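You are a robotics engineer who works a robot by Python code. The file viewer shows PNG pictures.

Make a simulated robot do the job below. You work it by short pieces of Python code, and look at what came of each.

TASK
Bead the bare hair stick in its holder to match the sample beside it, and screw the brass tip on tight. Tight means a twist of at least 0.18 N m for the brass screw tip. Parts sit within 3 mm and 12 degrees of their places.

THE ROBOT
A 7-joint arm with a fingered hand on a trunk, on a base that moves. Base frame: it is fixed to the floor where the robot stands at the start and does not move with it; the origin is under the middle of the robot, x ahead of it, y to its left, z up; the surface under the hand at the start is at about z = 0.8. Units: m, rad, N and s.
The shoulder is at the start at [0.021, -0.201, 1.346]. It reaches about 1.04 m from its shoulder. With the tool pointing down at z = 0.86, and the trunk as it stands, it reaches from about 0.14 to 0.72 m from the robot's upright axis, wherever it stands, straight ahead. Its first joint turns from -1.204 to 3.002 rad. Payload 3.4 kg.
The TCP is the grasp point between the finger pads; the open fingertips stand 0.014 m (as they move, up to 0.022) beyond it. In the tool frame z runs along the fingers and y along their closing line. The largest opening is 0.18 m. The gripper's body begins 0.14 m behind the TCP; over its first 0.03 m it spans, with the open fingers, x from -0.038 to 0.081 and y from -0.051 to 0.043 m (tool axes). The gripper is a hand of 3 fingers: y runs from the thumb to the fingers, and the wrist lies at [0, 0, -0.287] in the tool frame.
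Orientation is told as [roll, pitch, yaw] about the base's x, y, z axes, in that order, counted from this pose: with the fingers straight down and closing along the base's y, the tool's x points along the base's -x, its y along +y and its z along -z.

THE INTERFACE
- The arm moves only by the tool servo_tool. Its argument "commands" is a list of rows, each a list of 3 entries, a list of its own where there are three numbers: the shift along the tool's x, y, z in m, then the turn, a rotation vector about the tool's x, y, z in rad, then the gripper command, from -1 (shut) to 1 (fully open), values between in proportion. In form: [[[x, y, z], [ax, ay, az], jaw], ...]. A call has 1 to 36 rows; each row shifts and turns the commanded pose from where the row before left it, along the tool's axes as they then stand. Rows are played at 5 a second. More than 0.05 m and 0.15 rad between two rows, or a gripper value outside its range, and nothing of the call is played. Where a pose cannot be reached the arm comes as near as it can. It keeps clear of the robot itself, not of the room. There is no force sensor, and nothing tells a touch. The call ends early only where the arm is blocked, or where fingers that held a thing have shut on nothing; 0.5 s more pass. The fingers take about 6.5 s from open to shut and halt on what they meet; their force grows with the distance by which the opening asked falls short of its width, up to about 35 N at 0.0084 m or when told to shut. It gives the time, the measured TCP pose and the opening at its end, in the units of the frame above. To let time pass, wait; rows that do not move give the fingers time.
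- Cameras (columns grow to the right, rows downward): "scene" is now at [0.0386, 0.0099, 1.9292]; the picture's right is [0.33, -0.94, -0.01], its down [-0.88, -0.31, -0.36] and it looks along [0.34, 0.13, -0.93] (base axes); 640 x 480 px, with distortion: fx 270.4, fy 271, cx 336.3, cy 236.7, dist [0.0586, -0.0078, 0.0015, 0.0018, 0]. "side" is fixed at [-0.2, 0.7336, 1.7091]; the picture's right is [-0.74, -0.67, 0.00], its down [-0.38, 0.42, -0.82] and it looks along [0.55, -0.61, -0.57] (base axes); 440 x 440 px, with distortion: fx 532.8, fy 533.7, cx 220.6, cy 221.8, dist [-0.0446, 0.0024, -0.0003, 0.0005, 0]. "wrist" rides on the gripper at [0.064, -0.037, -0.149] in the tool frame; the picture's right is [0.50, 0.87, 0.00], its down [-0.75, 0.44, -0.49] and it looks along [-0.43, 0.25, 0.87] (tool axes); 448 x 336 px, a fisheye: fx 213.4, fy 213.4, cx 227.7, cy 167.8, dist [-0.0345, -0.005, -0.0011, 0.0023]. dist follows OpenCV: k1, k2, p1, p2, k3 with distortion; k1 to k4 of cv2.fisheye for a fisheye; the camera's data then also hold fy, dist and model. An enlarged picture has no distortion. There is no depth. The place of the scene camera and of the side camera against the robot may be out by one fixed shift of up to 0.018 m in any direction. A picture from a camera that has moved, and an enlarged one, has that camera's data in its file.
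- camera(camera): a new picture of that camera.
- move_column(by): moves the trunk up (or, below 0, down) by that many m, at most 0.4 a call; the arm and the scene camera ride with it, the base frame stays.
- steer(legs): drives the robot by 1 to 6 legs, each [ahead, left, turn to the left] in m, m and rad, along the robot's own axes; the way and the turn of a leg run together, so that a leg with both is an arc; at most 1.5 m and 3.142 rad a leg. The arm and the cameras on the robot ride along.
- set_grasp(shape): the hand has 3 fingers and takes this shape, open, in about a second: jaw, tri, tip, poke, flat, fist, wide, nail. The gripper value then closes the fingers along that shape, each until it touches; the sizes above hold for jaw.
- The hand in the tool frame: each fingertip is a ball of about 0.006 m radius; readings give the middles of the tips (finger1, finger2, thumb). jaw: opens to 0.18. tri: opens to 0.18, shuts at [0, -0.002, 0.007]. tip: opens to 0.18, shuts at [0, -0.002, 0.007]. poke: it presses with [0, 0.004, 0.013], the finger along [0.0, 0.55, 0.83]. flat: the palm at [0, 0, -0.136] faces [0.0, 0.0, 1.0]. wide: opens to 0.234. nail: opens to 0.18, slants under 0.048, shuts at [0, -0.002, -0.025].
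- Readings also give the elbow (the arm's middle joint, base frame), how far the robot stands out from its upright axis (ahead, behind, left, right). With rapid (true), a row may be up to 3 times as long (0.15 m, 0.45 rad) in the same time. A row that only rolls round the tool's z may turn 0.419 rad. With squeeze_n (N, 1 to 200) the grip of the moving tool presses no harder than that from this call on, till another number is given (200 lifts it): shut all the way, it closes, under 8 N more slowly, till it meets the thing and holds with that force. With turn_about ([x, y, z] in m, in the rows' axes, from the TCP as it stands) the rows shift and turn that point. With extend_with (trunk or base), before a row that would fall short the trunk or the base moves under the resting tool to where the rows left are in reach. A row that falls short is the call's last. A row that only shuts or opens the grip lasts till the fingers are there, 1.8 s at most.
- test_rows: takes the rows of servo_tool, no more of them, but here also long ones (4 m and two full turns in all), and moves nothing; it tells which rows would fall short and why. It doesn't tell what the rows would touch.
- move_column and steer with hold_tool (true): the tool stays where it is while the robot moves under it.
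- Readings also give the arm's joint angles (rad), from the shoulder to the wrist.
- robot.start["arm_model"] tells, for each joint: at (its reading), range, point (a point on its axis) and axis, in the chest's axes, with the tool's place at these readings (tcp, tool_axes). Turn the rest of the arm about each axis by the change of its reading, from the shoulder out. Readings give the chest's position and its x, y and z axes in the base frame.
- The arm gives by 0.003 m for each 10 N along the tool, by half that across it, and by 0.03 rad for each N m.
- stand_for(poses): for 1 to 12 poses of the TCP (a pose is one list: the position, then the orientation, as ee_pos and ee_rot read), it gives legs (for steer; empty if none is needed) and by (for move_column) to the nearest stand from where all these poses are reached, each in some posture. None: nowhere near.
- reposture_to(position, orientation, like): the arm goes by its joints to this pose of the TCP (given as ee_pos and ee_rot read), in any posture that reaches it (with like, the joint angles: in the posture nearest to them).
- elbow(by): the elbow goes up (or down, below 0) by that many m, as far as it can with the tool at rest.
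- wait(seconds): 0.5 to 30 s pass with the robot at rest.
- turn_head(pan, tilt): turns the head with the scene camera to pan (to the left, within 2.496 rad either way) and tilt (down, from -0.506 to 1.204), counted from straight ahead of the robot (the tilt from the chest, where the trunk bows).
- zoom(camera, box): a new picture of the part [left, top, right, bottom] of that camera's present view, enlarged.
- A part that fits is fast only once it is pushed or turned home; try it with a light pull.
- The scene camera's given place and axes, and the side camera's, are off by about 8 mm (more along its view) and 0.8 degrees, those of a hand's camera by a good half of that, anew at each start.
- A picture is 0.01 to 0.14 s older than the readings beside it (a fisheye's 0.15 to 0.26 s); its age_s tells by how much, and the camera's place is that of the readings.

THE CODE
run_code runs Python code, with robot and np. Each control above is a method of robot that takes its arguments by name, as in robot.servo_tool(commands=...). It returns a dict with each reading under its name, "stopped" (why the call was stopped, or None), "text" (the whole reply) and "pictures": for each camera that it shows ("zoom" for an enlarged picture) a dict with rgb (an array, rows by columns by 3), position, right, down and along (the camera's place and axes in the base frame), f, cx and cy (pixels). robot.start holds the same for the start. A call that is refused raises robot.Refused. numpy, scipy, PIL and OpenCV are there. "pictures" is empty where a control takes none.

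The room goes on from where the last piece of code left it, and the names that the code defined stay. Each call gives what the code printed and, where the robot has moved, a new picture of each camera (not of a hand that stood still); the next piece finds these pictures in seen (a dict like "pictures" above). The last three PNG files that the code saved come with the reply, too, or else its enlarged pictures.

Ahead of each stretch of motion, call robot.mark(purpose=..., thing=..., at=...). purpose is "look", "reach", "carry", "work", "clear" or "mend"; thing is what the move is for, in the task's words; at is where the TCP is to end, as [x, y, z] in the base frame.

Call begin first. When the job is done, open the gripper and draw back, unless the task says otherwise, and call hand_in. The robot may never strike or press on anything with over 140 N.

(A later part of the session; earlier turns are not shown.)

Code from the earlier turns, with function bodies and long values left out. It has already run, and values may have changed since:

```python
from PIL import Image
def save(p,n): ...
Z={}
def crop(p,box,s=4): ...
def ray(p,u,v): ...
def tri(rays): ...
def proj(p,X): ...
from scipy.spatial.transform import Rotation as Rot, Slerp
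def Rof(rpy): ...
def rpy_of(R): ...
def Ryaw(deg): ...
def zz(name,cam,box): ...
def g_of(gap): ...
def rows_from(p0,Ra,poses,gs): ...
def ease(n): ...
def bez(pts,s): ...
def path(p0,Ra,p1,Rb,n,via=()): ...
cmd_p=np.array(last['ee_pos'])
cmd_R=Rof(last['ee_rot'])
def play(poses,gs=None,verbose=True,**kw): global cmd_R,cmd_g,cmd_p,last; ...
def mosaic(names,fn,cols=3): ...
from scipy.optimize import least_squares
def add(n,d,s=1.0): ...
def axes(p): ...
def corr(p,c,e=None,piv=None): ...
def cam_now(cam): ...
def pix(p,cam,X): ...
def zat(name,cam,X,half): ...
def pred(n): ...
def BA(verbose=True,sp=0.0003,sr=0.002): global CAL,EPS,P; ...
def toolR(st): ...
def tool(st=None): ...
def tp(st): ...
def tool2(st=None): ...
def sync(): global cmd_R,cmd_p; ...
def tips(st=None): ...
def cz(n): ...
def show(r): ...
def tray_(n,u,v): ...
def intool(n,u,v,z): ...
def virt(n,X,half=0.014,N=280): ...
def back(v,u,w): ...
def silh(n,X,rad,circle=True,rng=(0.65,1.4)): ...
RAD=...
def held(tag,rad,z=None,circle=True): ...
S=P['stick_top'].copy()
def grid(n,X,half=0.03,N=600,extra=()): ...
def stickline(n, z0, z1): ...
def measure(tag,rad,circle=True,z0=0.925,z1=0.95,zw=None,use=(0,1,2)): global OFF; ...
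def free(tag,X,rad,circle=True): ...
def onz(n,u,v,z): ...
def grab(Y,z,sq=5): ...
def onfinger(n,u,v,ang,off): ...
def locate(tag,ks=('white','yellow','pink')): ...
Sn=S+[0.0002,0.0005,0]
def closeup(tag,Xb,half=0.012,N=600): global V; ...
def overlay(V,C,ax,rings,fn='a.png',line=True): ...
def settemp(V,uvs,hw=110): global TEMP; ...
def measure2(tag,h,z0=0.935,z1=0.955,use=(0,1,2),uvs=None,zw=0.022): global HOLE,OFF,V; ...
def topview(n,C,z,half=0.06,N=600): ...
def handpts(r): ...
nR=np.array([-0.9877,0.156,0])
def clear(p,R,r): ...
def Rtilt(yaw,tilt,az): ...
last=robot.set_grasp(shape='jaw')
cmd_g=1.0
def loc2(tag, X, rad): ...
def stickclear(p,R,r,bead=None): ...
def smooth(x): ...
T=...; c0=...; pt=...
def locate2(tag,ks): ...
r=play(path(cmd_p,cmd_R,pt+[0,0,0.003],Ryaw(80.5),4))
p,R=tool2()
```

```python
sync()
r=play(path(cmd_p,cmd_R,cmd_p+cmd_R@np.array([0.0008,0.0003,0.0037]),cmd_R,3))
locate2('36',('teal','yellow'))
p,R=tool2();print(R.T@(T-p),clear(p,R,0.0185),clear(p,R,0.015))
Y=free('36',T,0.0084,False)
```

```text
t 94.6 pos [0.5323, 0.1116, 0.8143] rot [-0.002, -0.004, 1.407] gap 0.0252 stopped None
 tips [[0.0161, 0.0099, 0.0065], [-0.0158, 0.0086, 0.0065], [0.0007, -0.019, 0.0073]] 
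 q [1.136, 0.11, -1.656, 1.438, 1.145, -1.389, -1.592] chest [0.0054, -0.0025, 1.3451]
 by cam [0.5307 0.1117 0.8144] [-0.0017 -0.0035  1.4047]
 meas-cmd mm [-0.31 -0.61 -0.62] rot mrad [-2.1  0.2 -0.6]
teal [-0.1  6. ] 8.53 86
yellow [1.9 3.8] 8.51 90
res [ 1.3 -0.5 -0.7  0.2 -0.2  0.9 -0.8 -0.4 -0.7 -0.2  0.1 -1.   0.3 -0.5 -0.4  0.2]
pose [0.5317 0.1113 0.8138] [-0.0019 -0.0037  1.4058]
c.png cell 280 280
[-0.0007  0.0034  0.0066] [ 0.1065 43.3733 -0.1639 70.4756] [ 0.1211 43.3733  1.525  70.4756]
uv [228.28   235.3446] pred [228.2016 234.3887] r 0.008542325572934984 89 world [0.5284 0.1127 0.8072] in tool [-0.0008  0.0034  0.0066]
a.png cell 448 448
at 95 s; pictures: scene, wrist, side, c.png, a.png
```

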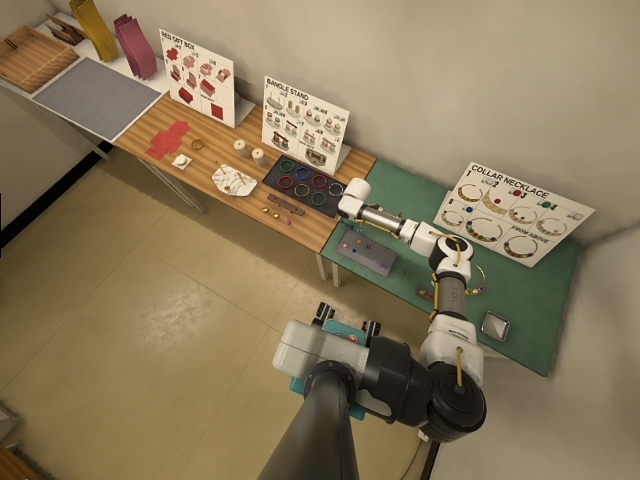

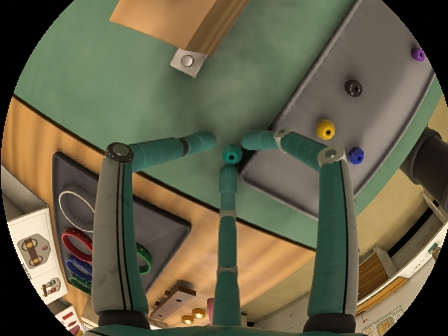

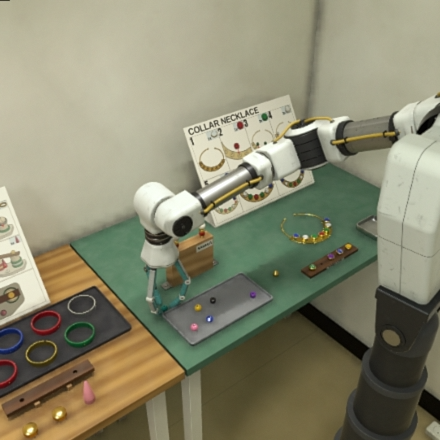

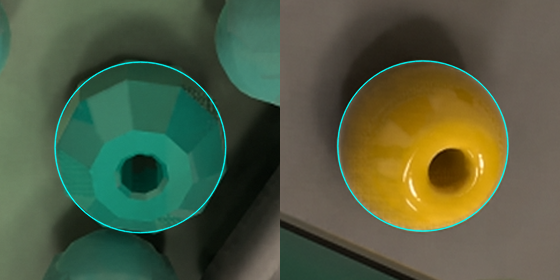

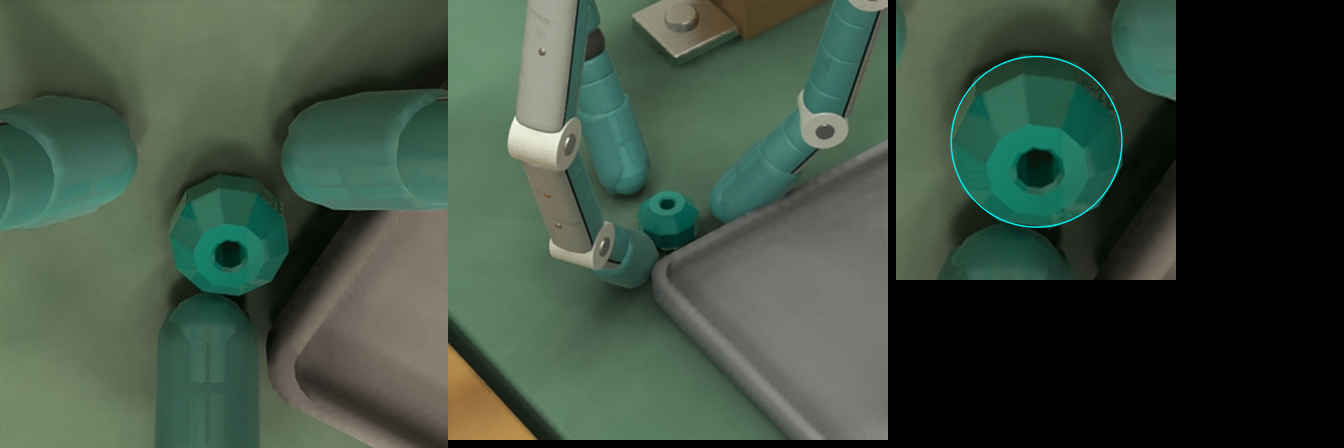

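```python
sync()
c0=cmd_p+cmd_R@np.array([-0.0004,0.0006,-0.0008])
r=play([(c0,cmd_R)]*4,[cmd_g,cmd_g,-1,-1],squeeze_n=5)
p,R=tool2();zt=p[2]-T[2]
s=held('37',0.0084,zt,False)
mosaic([crop(Z['w37'],(100,100,350,350),3),crop(Z['side37'],(95,95,345,345),3)],'b.png')
```

```text
t 96.3 pos [0.5321, 0.1117, 0.8139] rot [-0.002, -0.006, 1.405] gap 0.0135 stopped None
 tips [[0.0123, 0.0061, 0.0072], [-0.0112, 0.0073, 0.0074], [0.0006, -0.0108, 0.0074]] 
 q [1.136, 0.11, -1.656, 1.442, 1.143, -1.389, -1.588] chest [0.0056, -0.0025, 1.345]
 by cam [0.531  0.1104 0.8134] [-0.0023 -0.0041  1.4052]
 meas-cmd mm [ 0.43 -0.74 -0.94] rot mrad [ 1.3 -0.5 -0.7]
uv [235.1091 240.2927] r 0.007812636404538836 81 bead in tool [-0.0006  0.0027  0.0065] tips centre [0.0006 0.0009 0.0073]
b.png cell 750 750
at 96 s; pictures: scene, wrist, side, b.png
```

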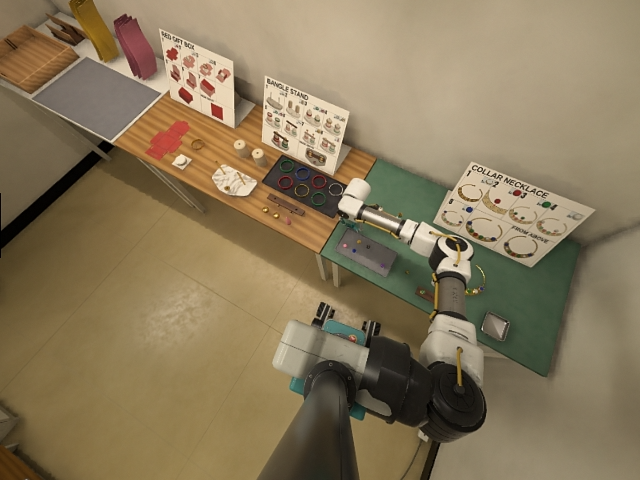

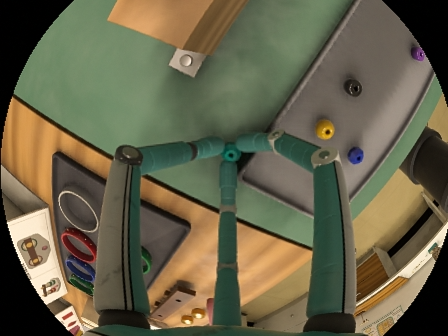

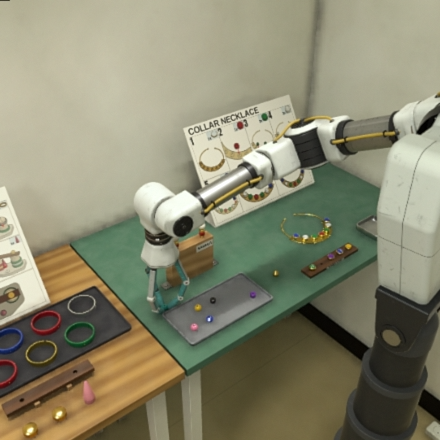

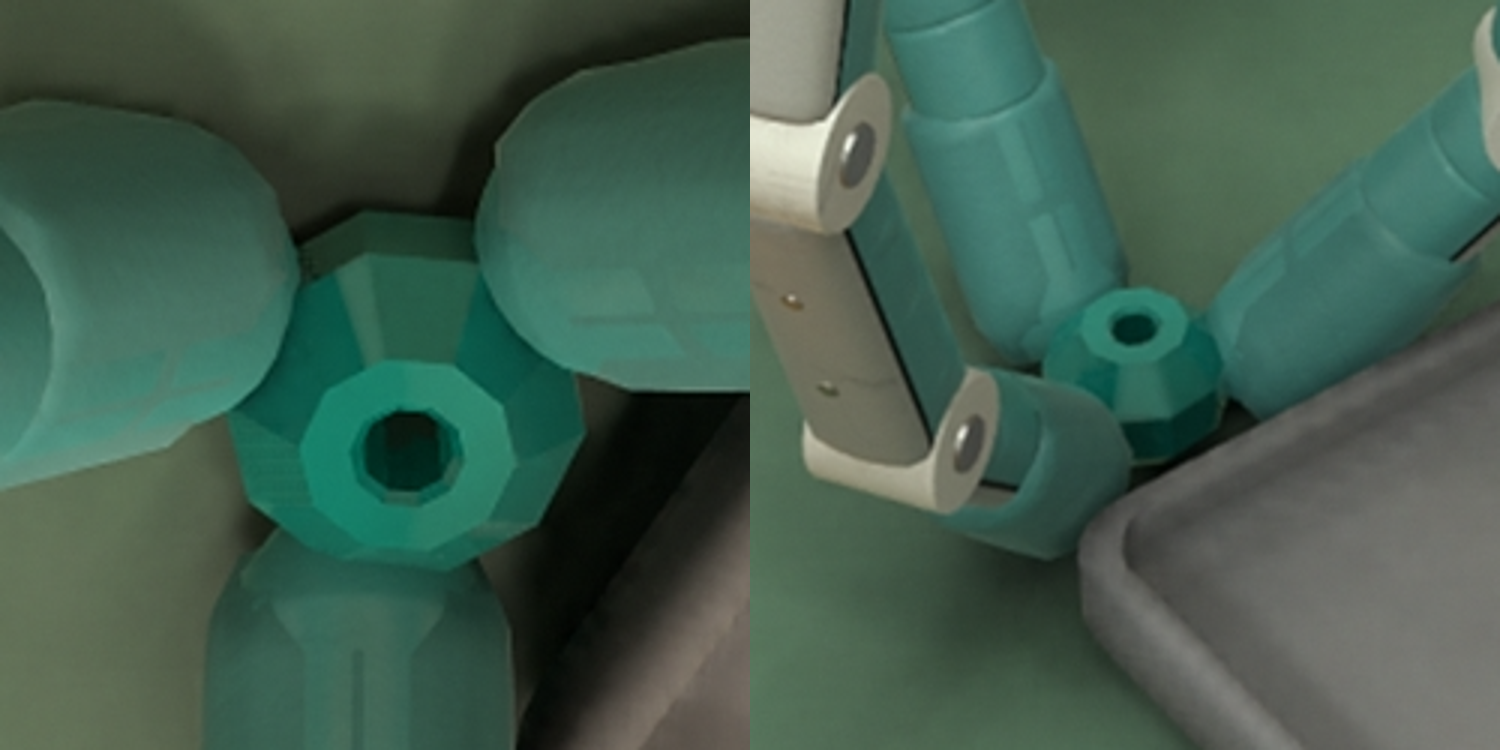

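```python
bt=intool('w37',236,230.7,0.0068);print(bt)
sync();Rg=Rot.from_euler('z',np.radians(-12)).as_matrix()@cmd_R
tg=Sn+[-0.0005,0,0.0115]-Rg@bt
ps=path(cmd_p,cmd_R,tg,Rg,22,via=[cmd_p+[0.003,0,0.07],cmd_p+[0.005,0,0.17],cmd_p+[0.02,-0.03,0.24],tg+[0,0,0.06],tg+[0,0,0.025]])
cl=np.array([np.append(clear(p,R,0.0135),stickclear(p,R,0.0135,0.0085)) for p,R in ps]);print(np.round(cl[:,4],1),cl.min(0))
robot.mark(purpose='carry',thing='teal bead',at=[float(S[0]),float(S[1]),0.965])
r=play(ps)
p,R=tool2();V=closeup('38c',p+R@bt);mosaic([Image.fromarray(v['rgb']) for v in V],'c.png')
measure('38',0.0084,False,z0=0.957,z1=0.962,use=(1,2))
```

```text
[0.0006 0.0021 0.0068]
[10.2 11.6 16.4 26.7 43.2 64.6 70.2 65.9 62.8 60.3 56.4 52.3 48.5 44.  37.6 29.9 22.3 15.5 10.   6.1  3.8  3. ] [ 2.1214 45.2985  2.9534 48.63    3.0148]
t 101.1 pos [0.5857, 0.0156, 0.9876] rot [0.004, -0.001, 1.197] gap 0.0135 stopped None
 tips [[0.0117, 0.007, 0.007], [-0.0104, 0.0082, 0.0074], [-0.0001, -0.0103, 0.0073]] 
 q [1.339, 0.325, -1.438, 1.628, 1.349, -1.639, -1.485] chest [0.0067, -0.0029, 1.3443]
 by cam [0.5833 0.0145 0.9879] [ 0.0036 -0.0011  1.1981]
 meas-cmd mm [ 0.89 -0.68  1.76] rot mrad [-1.5  7.   1.9]
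c.png cell 600 600
side38 [-0.6713 -0.7412] stick [-0.1 -0.1] r 8.05 n 81 rel -1.77
scene38 [ 0.0255 -0.9997] stick [-0.5 -0.5] r 7.82 n 71 rel -1.67
offset mm [0.7724 1.6862 0.    ] res [0. 0.] tri [0.5818 0.0177 0.9814] by arm [0.5823 0.0153 0.981 ]
a.png cell 600 600
b.png cell 280 280
at 101 s; pictures: scene, wrist, side, c.png, a.png, b.png
```

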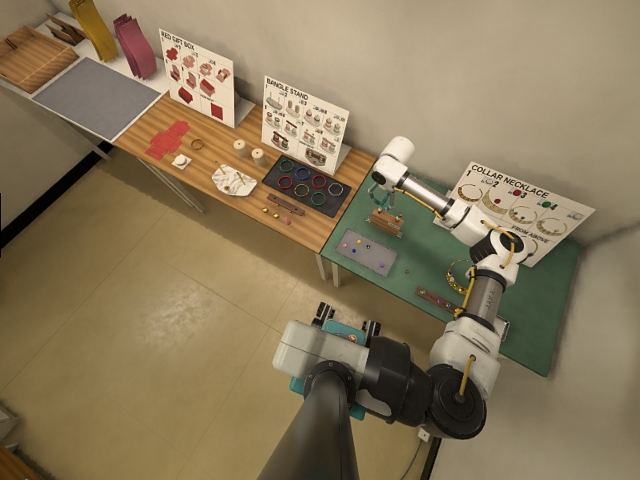

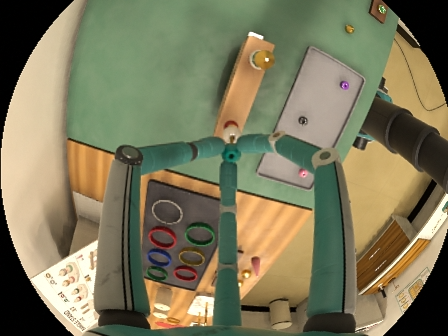

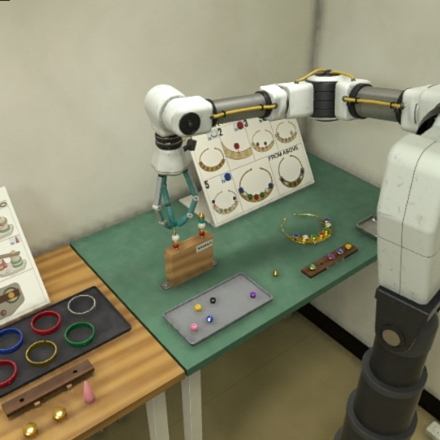

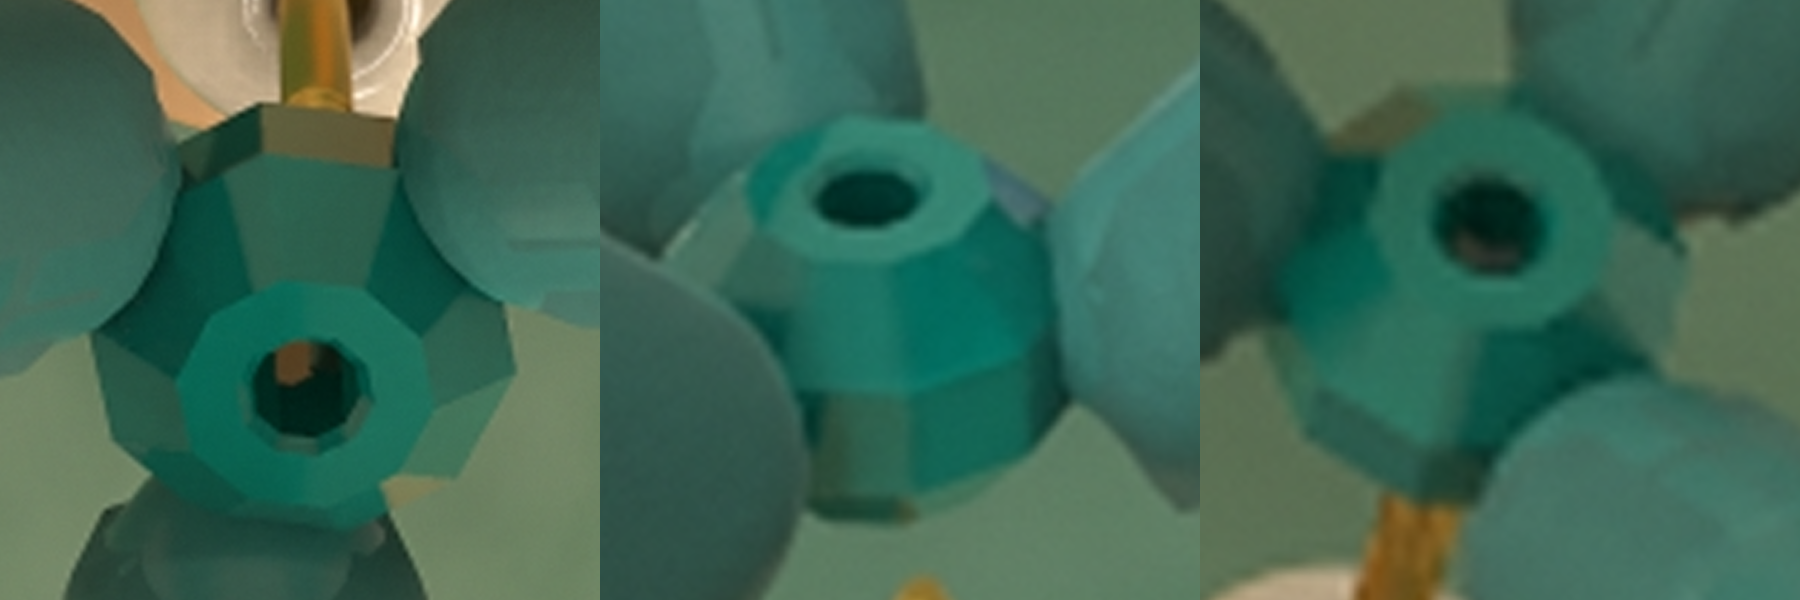

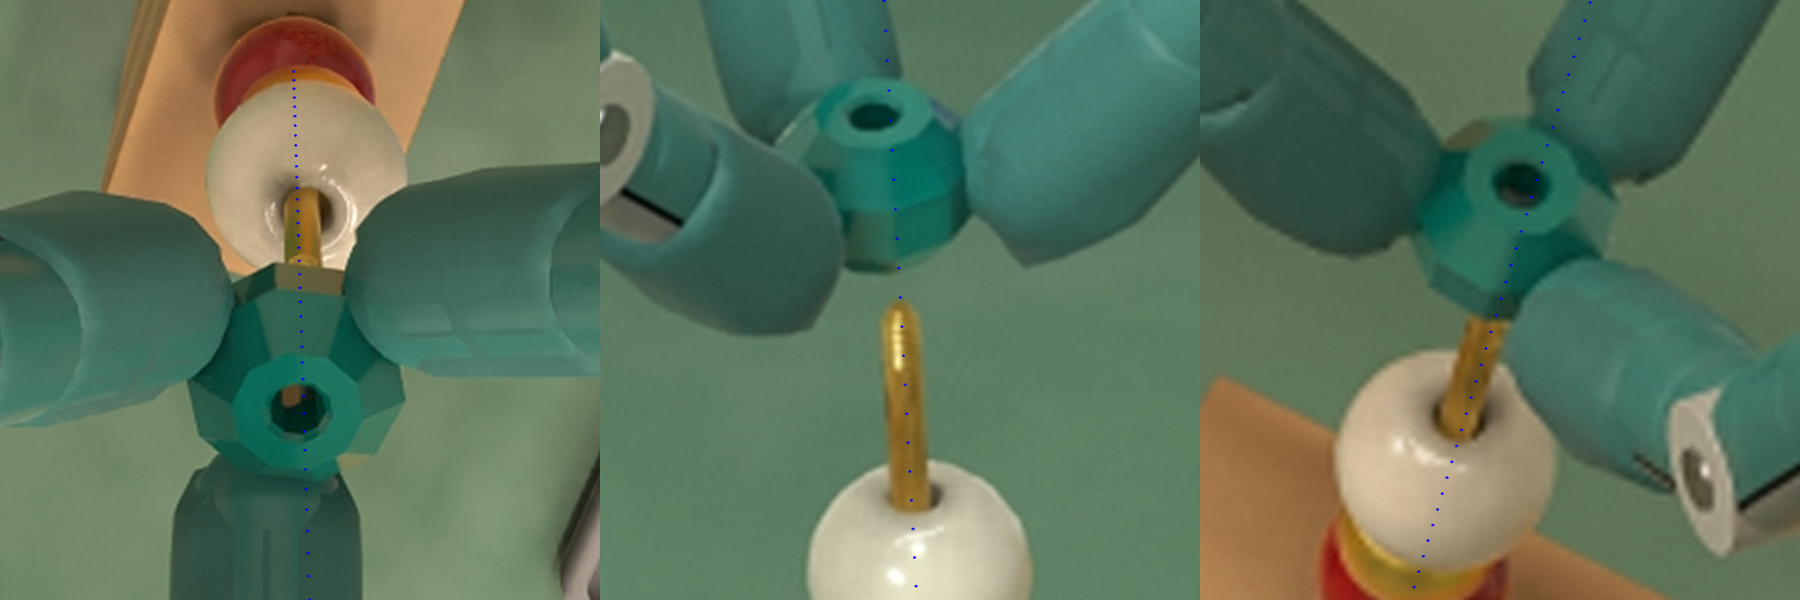

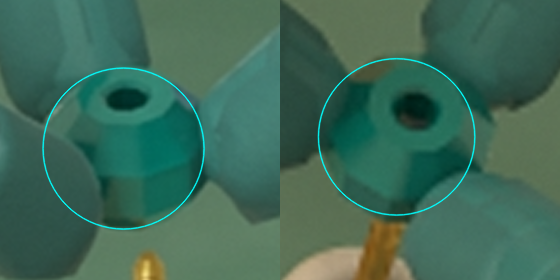

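```python
settemp(V,[(305,390),(268,190),(292,219)],130)
measure2('38',0.0072,z0=0.954,z1=0.963,zw=0.024)
if np.linalg.norm(OFF)<0.003:
    sync();r=play(path(cmd_p,cmd_R,cmd_p-OFF+[0,0,-0.0045],cmd_R,3))
    measure2('39',0.0072,z0=0.953,z1=0.959,zw=0.022)
```

```text
w38 [0.9816 0.1912] stick [-3.5] match 1.00 rel 3.97 [303 388]
side38 [-0.6713 -0.7412] stick [-0.05 -0.05 -0.1 ] match 0.99 rel -1.24 [267 188]
scene38 [ 0.0255 -0.9997] stick [-0.5 -0.5 -0.5] match 0.99 rel -0.60 [290 219]
offset mm [3.2988 0.065  0.    ] res [-0.7159 -1.0231  0.6216] centre tri [0.5822 0.0165 0.9798] [0.5823 0.0166 0.9799] by arm [0.5823 0.0153 0.981 ]
a.png cell 600 600
b.png cell 600 600
at 101 s; pictures: a.png, b.png
```

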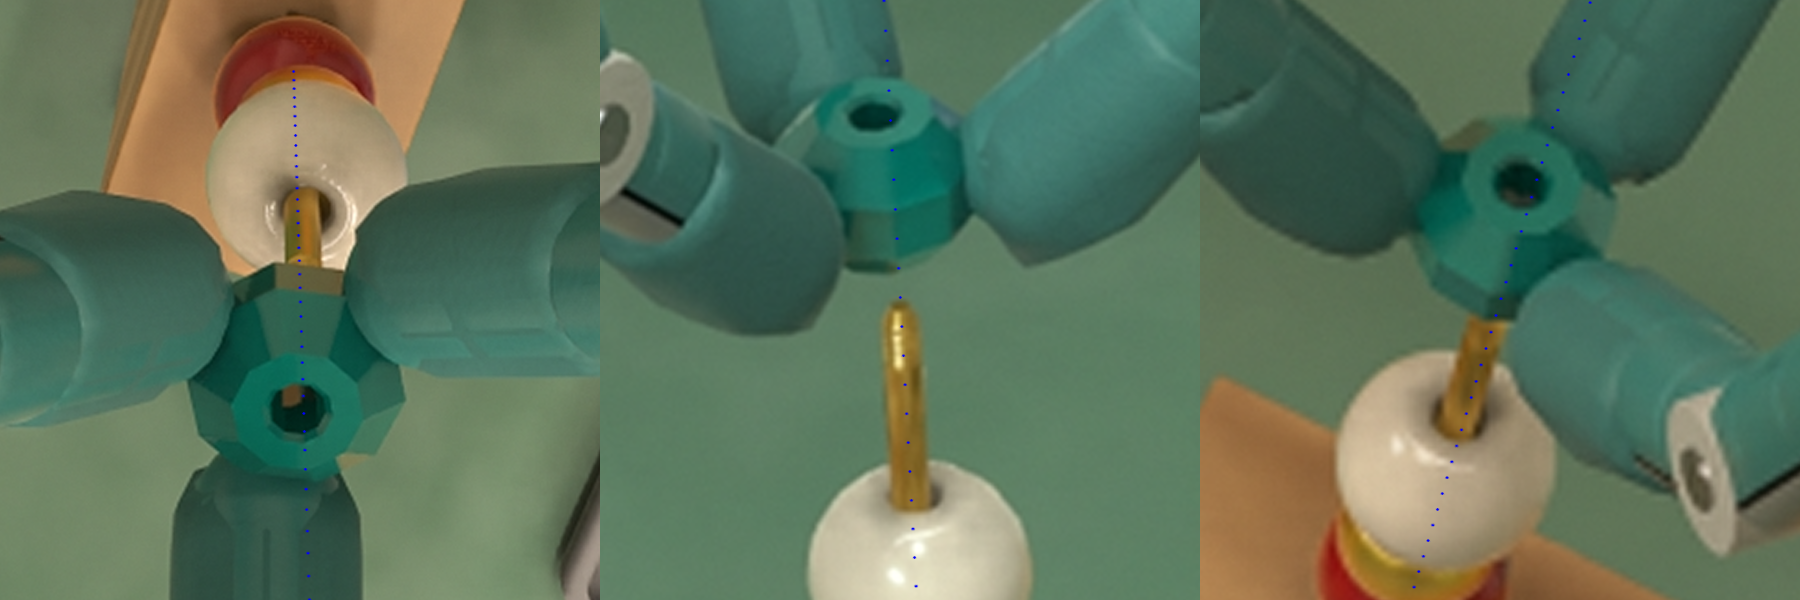

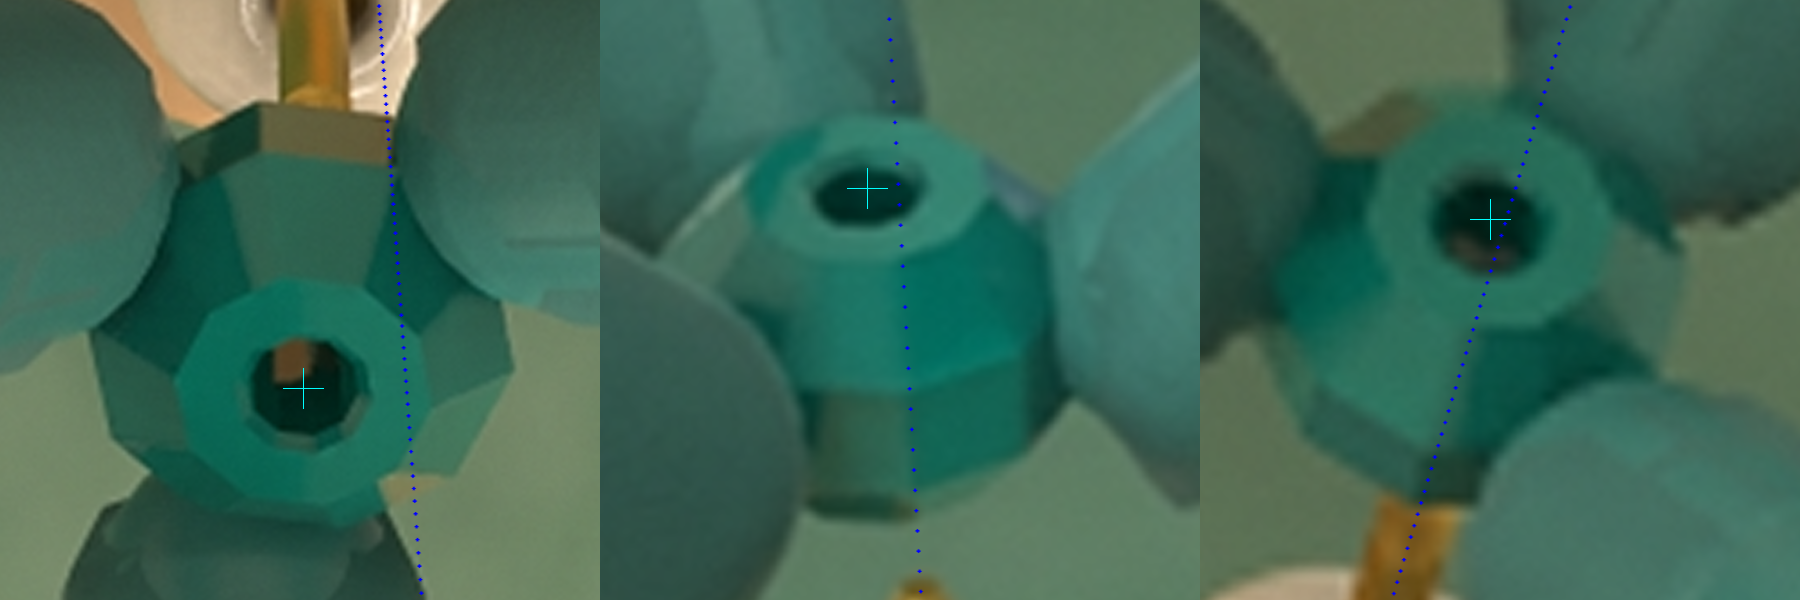

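```python
sync();r=play(path(cmd_p,cmd_R,cmd_p+[-0.001,-0.00065,-0.004],cmd_R,3))
measure2('39',0.0072,z0=0.954,z1=0.959,zw=0.022,use=(1,2))
```

```text
t 102.0 pos [0.5842, 0.016, 0.9838] rot [0.004, -0.001, 1.197] gap 0.0124 stopped None
 tips [[0.0117, 0.007, 0.007], [-0.011, 0.0068, 0.0077], [-0.0001, -0.0103, 0.0073]] 
 q [1.332, 0.326, -1.442, 1.634, 1.342, -1.634, -1.482] chest [0.0066, -0.003, 1.3443]
 by cam [0.5826 0.0159 0.9828] [ 0.0035 -0.0018  1.1965]
 meas-cmd mm [-0.11  1.55 -0.43] rot mrad [ 0.3 -0.2 -0.8]
w39 [0.9841 0.1778] stick [-0.5] match 0.97 rel -0.32 [312 382]
side39 [-0.6713 -0.7412] stick [-0.05 -0.05] match 0.98 rel 0.51 [308 170]
scene39 [ 0.0257 -0.9997] stick [-0.5 -0.5] match 0.98 rel -0.13 [321 238]
offset mm [-0.8737  0.1083  0.    ] res [-0. -0.] centre tri [0.5805 0.0162 0.9761] [0.5804 0.016  0.976 ] by arm [0.5812 0.0162 0.9765]
a.png cell 600 600
b.png cell 600 600
at 102 s; pictures: scene, wrist, side, a.png, b.png
```

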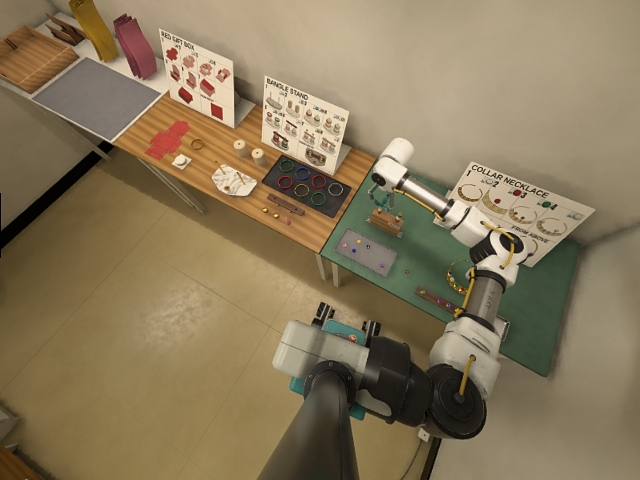

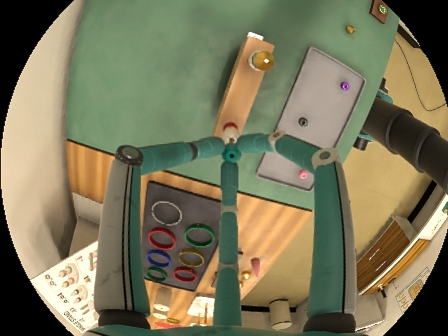

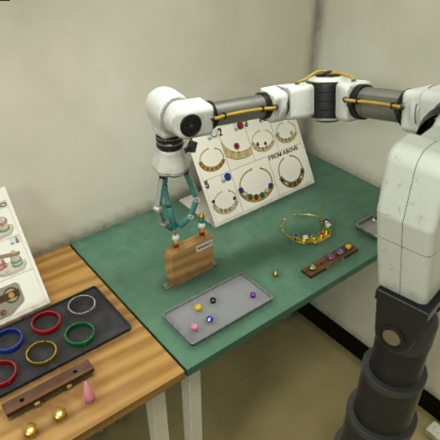

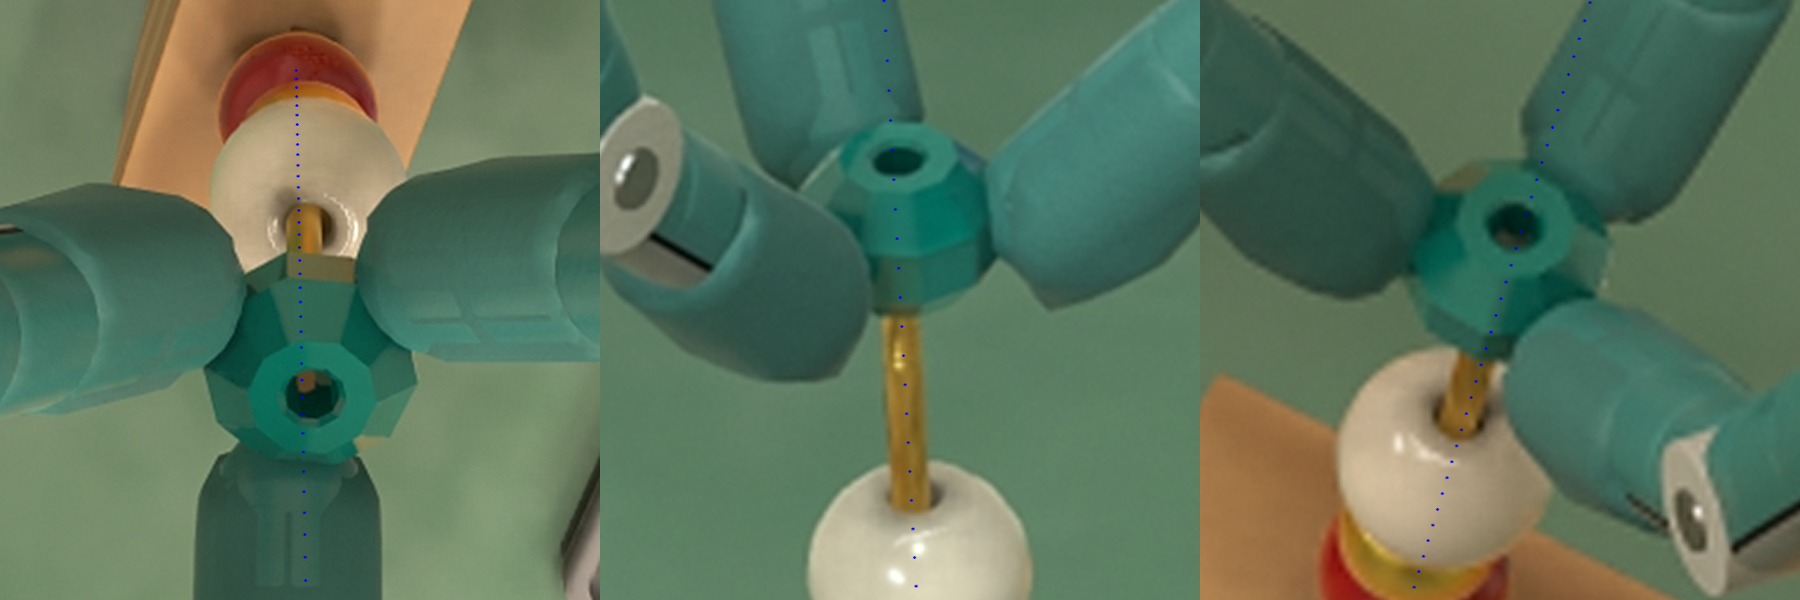

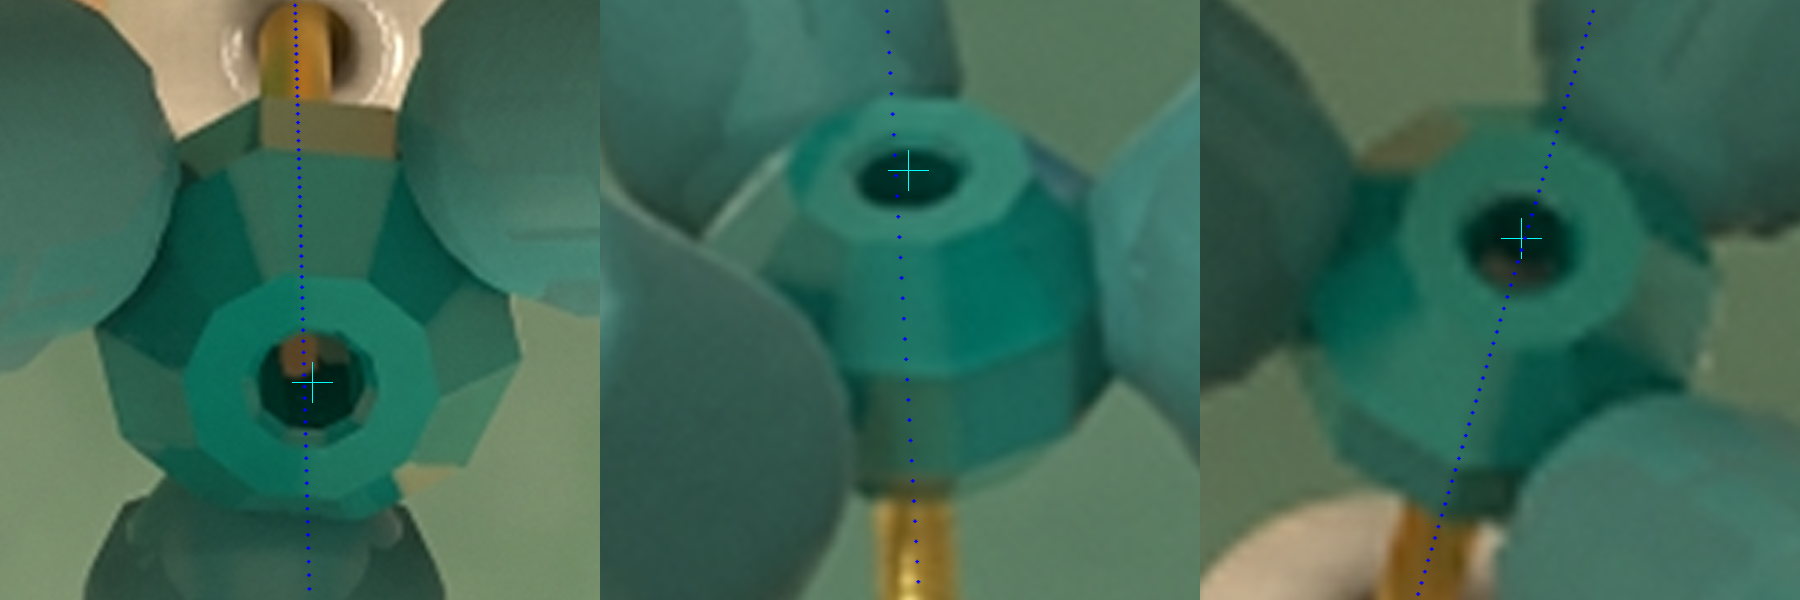

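```python
sync()
c0=cmd_p+[0.0005,0,0]
r=play([(c0+[0,0,-z],cmd_R) for z in [0.001,0.003,0.0055,0.009,0.013,0.0165,0.0185]])
s=held('40',0.0084,0.0068,False);mosaic(['w40','side40','scene40'],'c.png')
TP0=np.array([P['tip_top'][0],P['tip_top'][1],0.808])
V=closeup('40t',TP0,0.015);mosaic([Image.fromarray(v['rgb']) for v in V],'a.png')
V=closeup('40s',P['sample_top']-[0,0,0.012],0.018);mosaic([Image.fromarray(v['rgb']) for v in V],'b.png')
```

```text
t 103.7 pos [0.5848, 0.0154, 0.9661] rot [0.004, -0.001, 1.197] gap 0.0125 stopped None
 tips [[0.0117, 0.007, 0.007], [-0.011, 0.0068, 0.0077], [-0.0001, -0.0103, 0.0073]] 
 q [1.309, 0.321, -1.456, 1.614, 1.319, -1.611, -1.494] chest [0.0067, -0.003, 1.3443]
 by cam [0.5837 0.0155 0.9648] [0.0047 0.0001 1.196 ]
 meas-cmd mm [ 0.38 -0.5   0.61] rot mrad [-0.7  0.9 -0.3]
uv [235.6958 242.6403] r 0.007911857667095228 75 bead in tool [-0.0011  0.0034  0.0068] tips centre [0.0002 0.0012 0.0073]
c.png cell 640 480
a.png cell 600 600
b.png cell 600 600
at 104 s; pictures: scene, wrist, side, c.png, a.png, b.png
```

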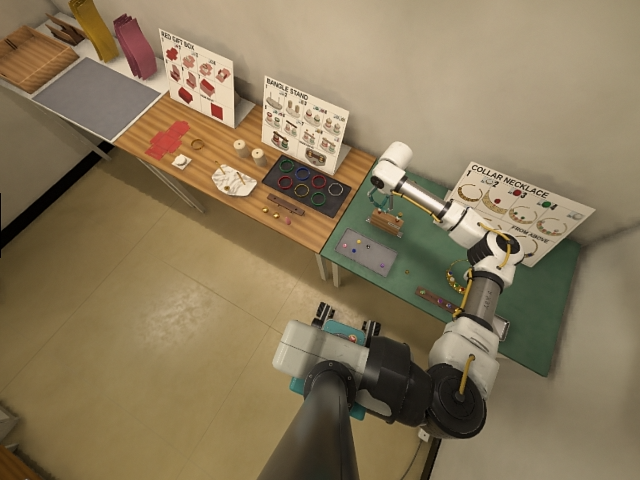

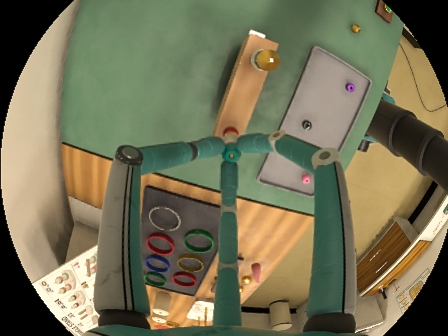

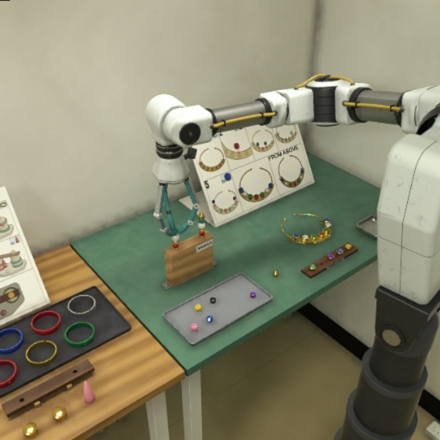

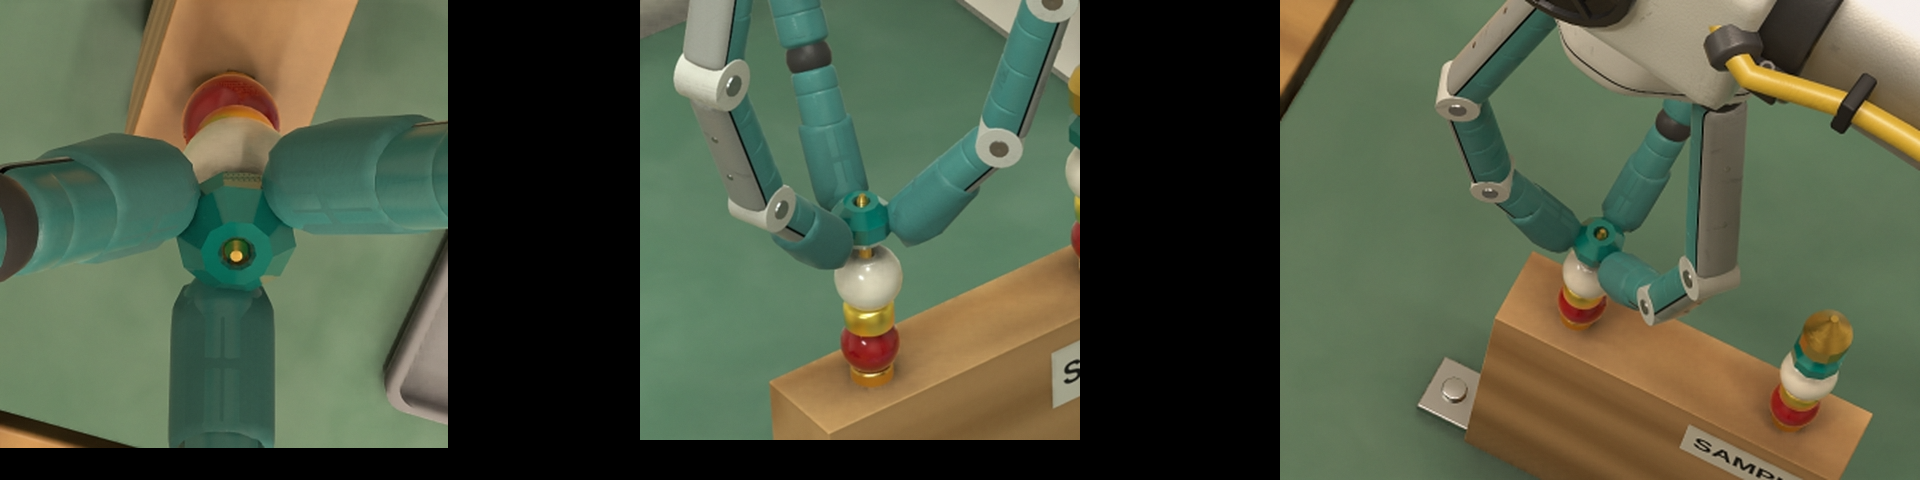

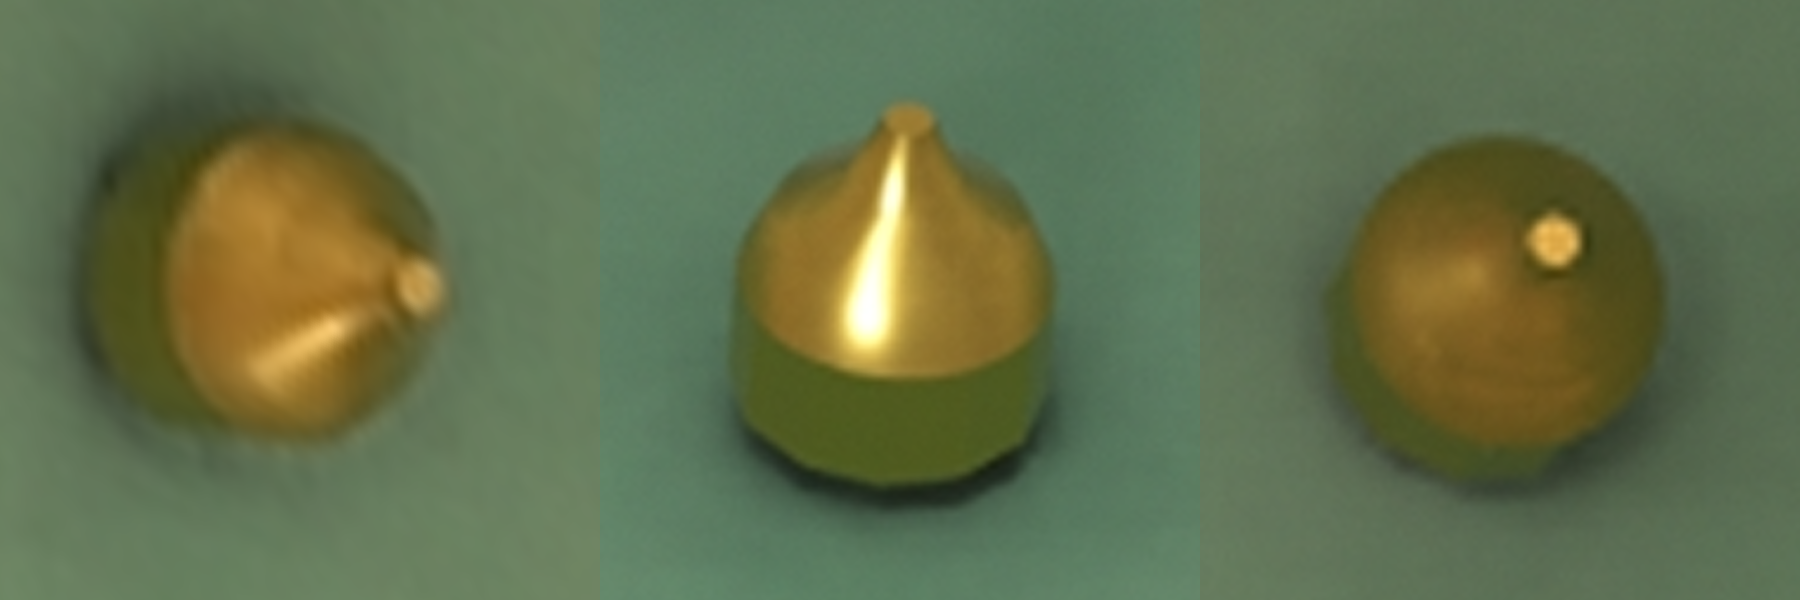

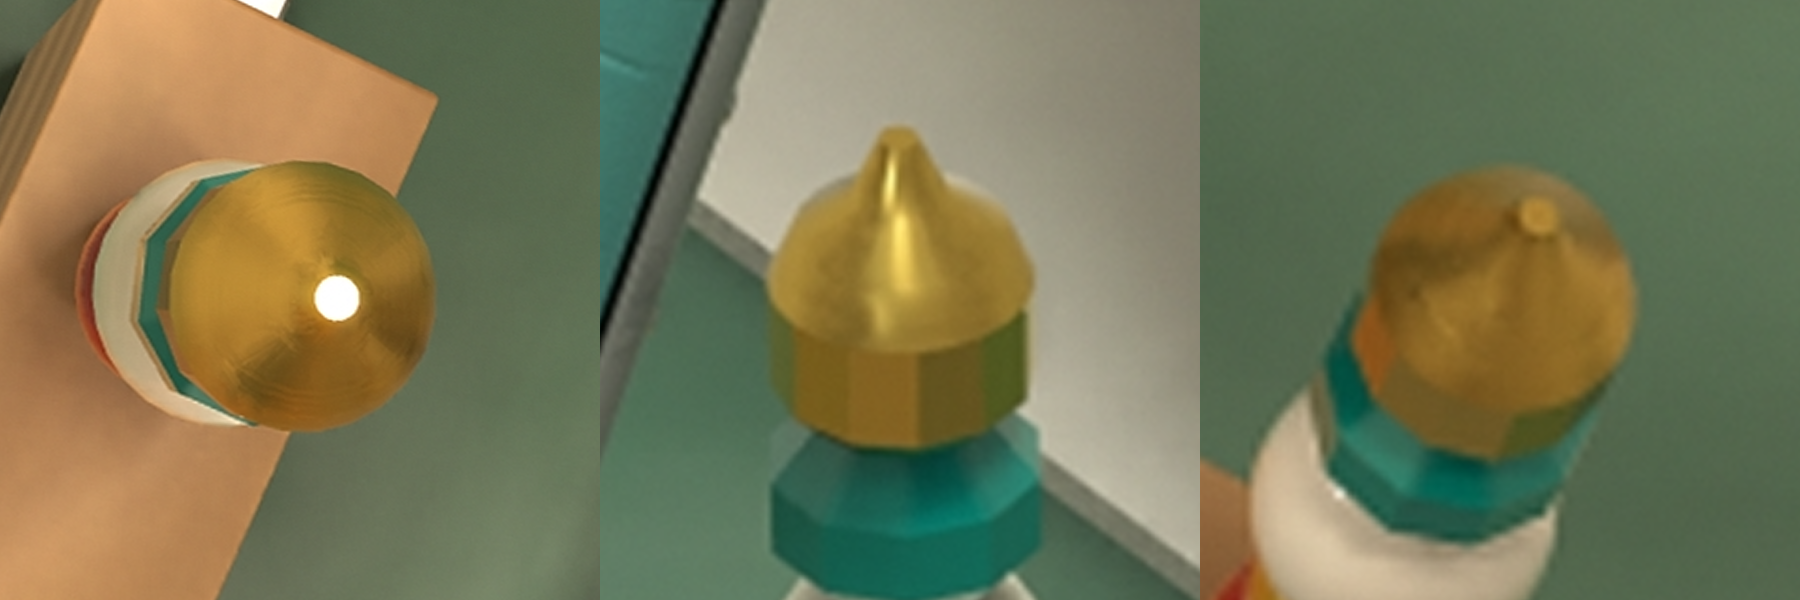

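```python
sync();c0=cmd_p+[0,0,-0.0025]
r=play([(c0,cmd_R)],verbose=False)
robot.mark(purpose='clear',thing='teal bead',at=[float(c0[0]),float(c0[1]),0.995])
r=play([(c0,cmd_R)]+[(c0+[0,0,z],cmd_R) for z in [0.004,0.014,0.03]],g_of(0.025),verbose=False)
TT=P['tip_top'].copy();ptip=np.array([TT[0],TT[1],0.8144])
robot.mark(purpose='reach',thing='brass tip',at=list(map(float,ptip)))
tg=ptip+[0,0,0.016]
ps=path(cmd_p,cmd_R,tg,Ryaw(79),19,via=[cmd_p+[-0.04,-0.02,0.035],[0.47,-0.09,1.02],tg+[0,0,0.13],tg+[0,0,0.05]])
print(np.array([np.append(clear(p,R,0.0185),stickclear(p,R,0.0185)) for p,R in ps]).min(0))
r=play(ps)
V=closeup('41t',TP0,0.015);mosaic([Image.fromarray(v['rgb']) for v in V],'a.png')
zat('side41s','side',S-[0,0,0.02],25);zat('scene41s','scene',S,16);mosaic([grid(n,S-[0,0,0.01],0.025)[1] for n in ['side41s','scene41s']],'b.png')
RAD['purple']=0.0082;RAD['black']=0.0086
locate2('41',('yellow','pink','purple','black'))
```

```text
[16.8012 75.1801 34.0055 30.7213 20.4291]
t 110.5 pos [0.4041, -0.1707, 0.8301] rot [-0.003, -0.005, 1.371] gap 0.0252 stopped None
 tips [[0.0161, 0.0094, 0.0064], [-0.0167, 0.0099, 0.008], [-0.0004, -0.0178, 0.0077]] 
 q [0.998, 0.913, -1.627, 2.21, 0.969, -1.386, -1.576] chest [0.0049, -0.0059, 1.3455]
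 by cam [ 0.4037 -0.1705  0.8297] [-0.0033 -0.0038  1.3727]
 meas-cmd mm [-1.94 -0.14 -0.49] rot mrad [ 3.7 -3.9 -7. ]
a.png cell 600 600
b.png cell 600 600
yellow [-3.6  0.4] 8.53 58
pink [-3.4  1. ] 8.22 61
purple [-5.  -6.6] 7.8 71
black [-4.5 -1.5] 8.51 77
res [-0.8 -0.1  0.   0.3  0.  -0.4 -1.2  0.2 -0.5 -0.7  0.   1.1  0.2 -0.3  0.4 -0.6  0.4  0.9]
pose [ 0.4031 -0.1705  0.8297] [-0.0031 -0.0042  1.3723]
c.png cell 280 280
at 110 s; pictures: scene, wrist, side, a.png, b.png, c.png
```

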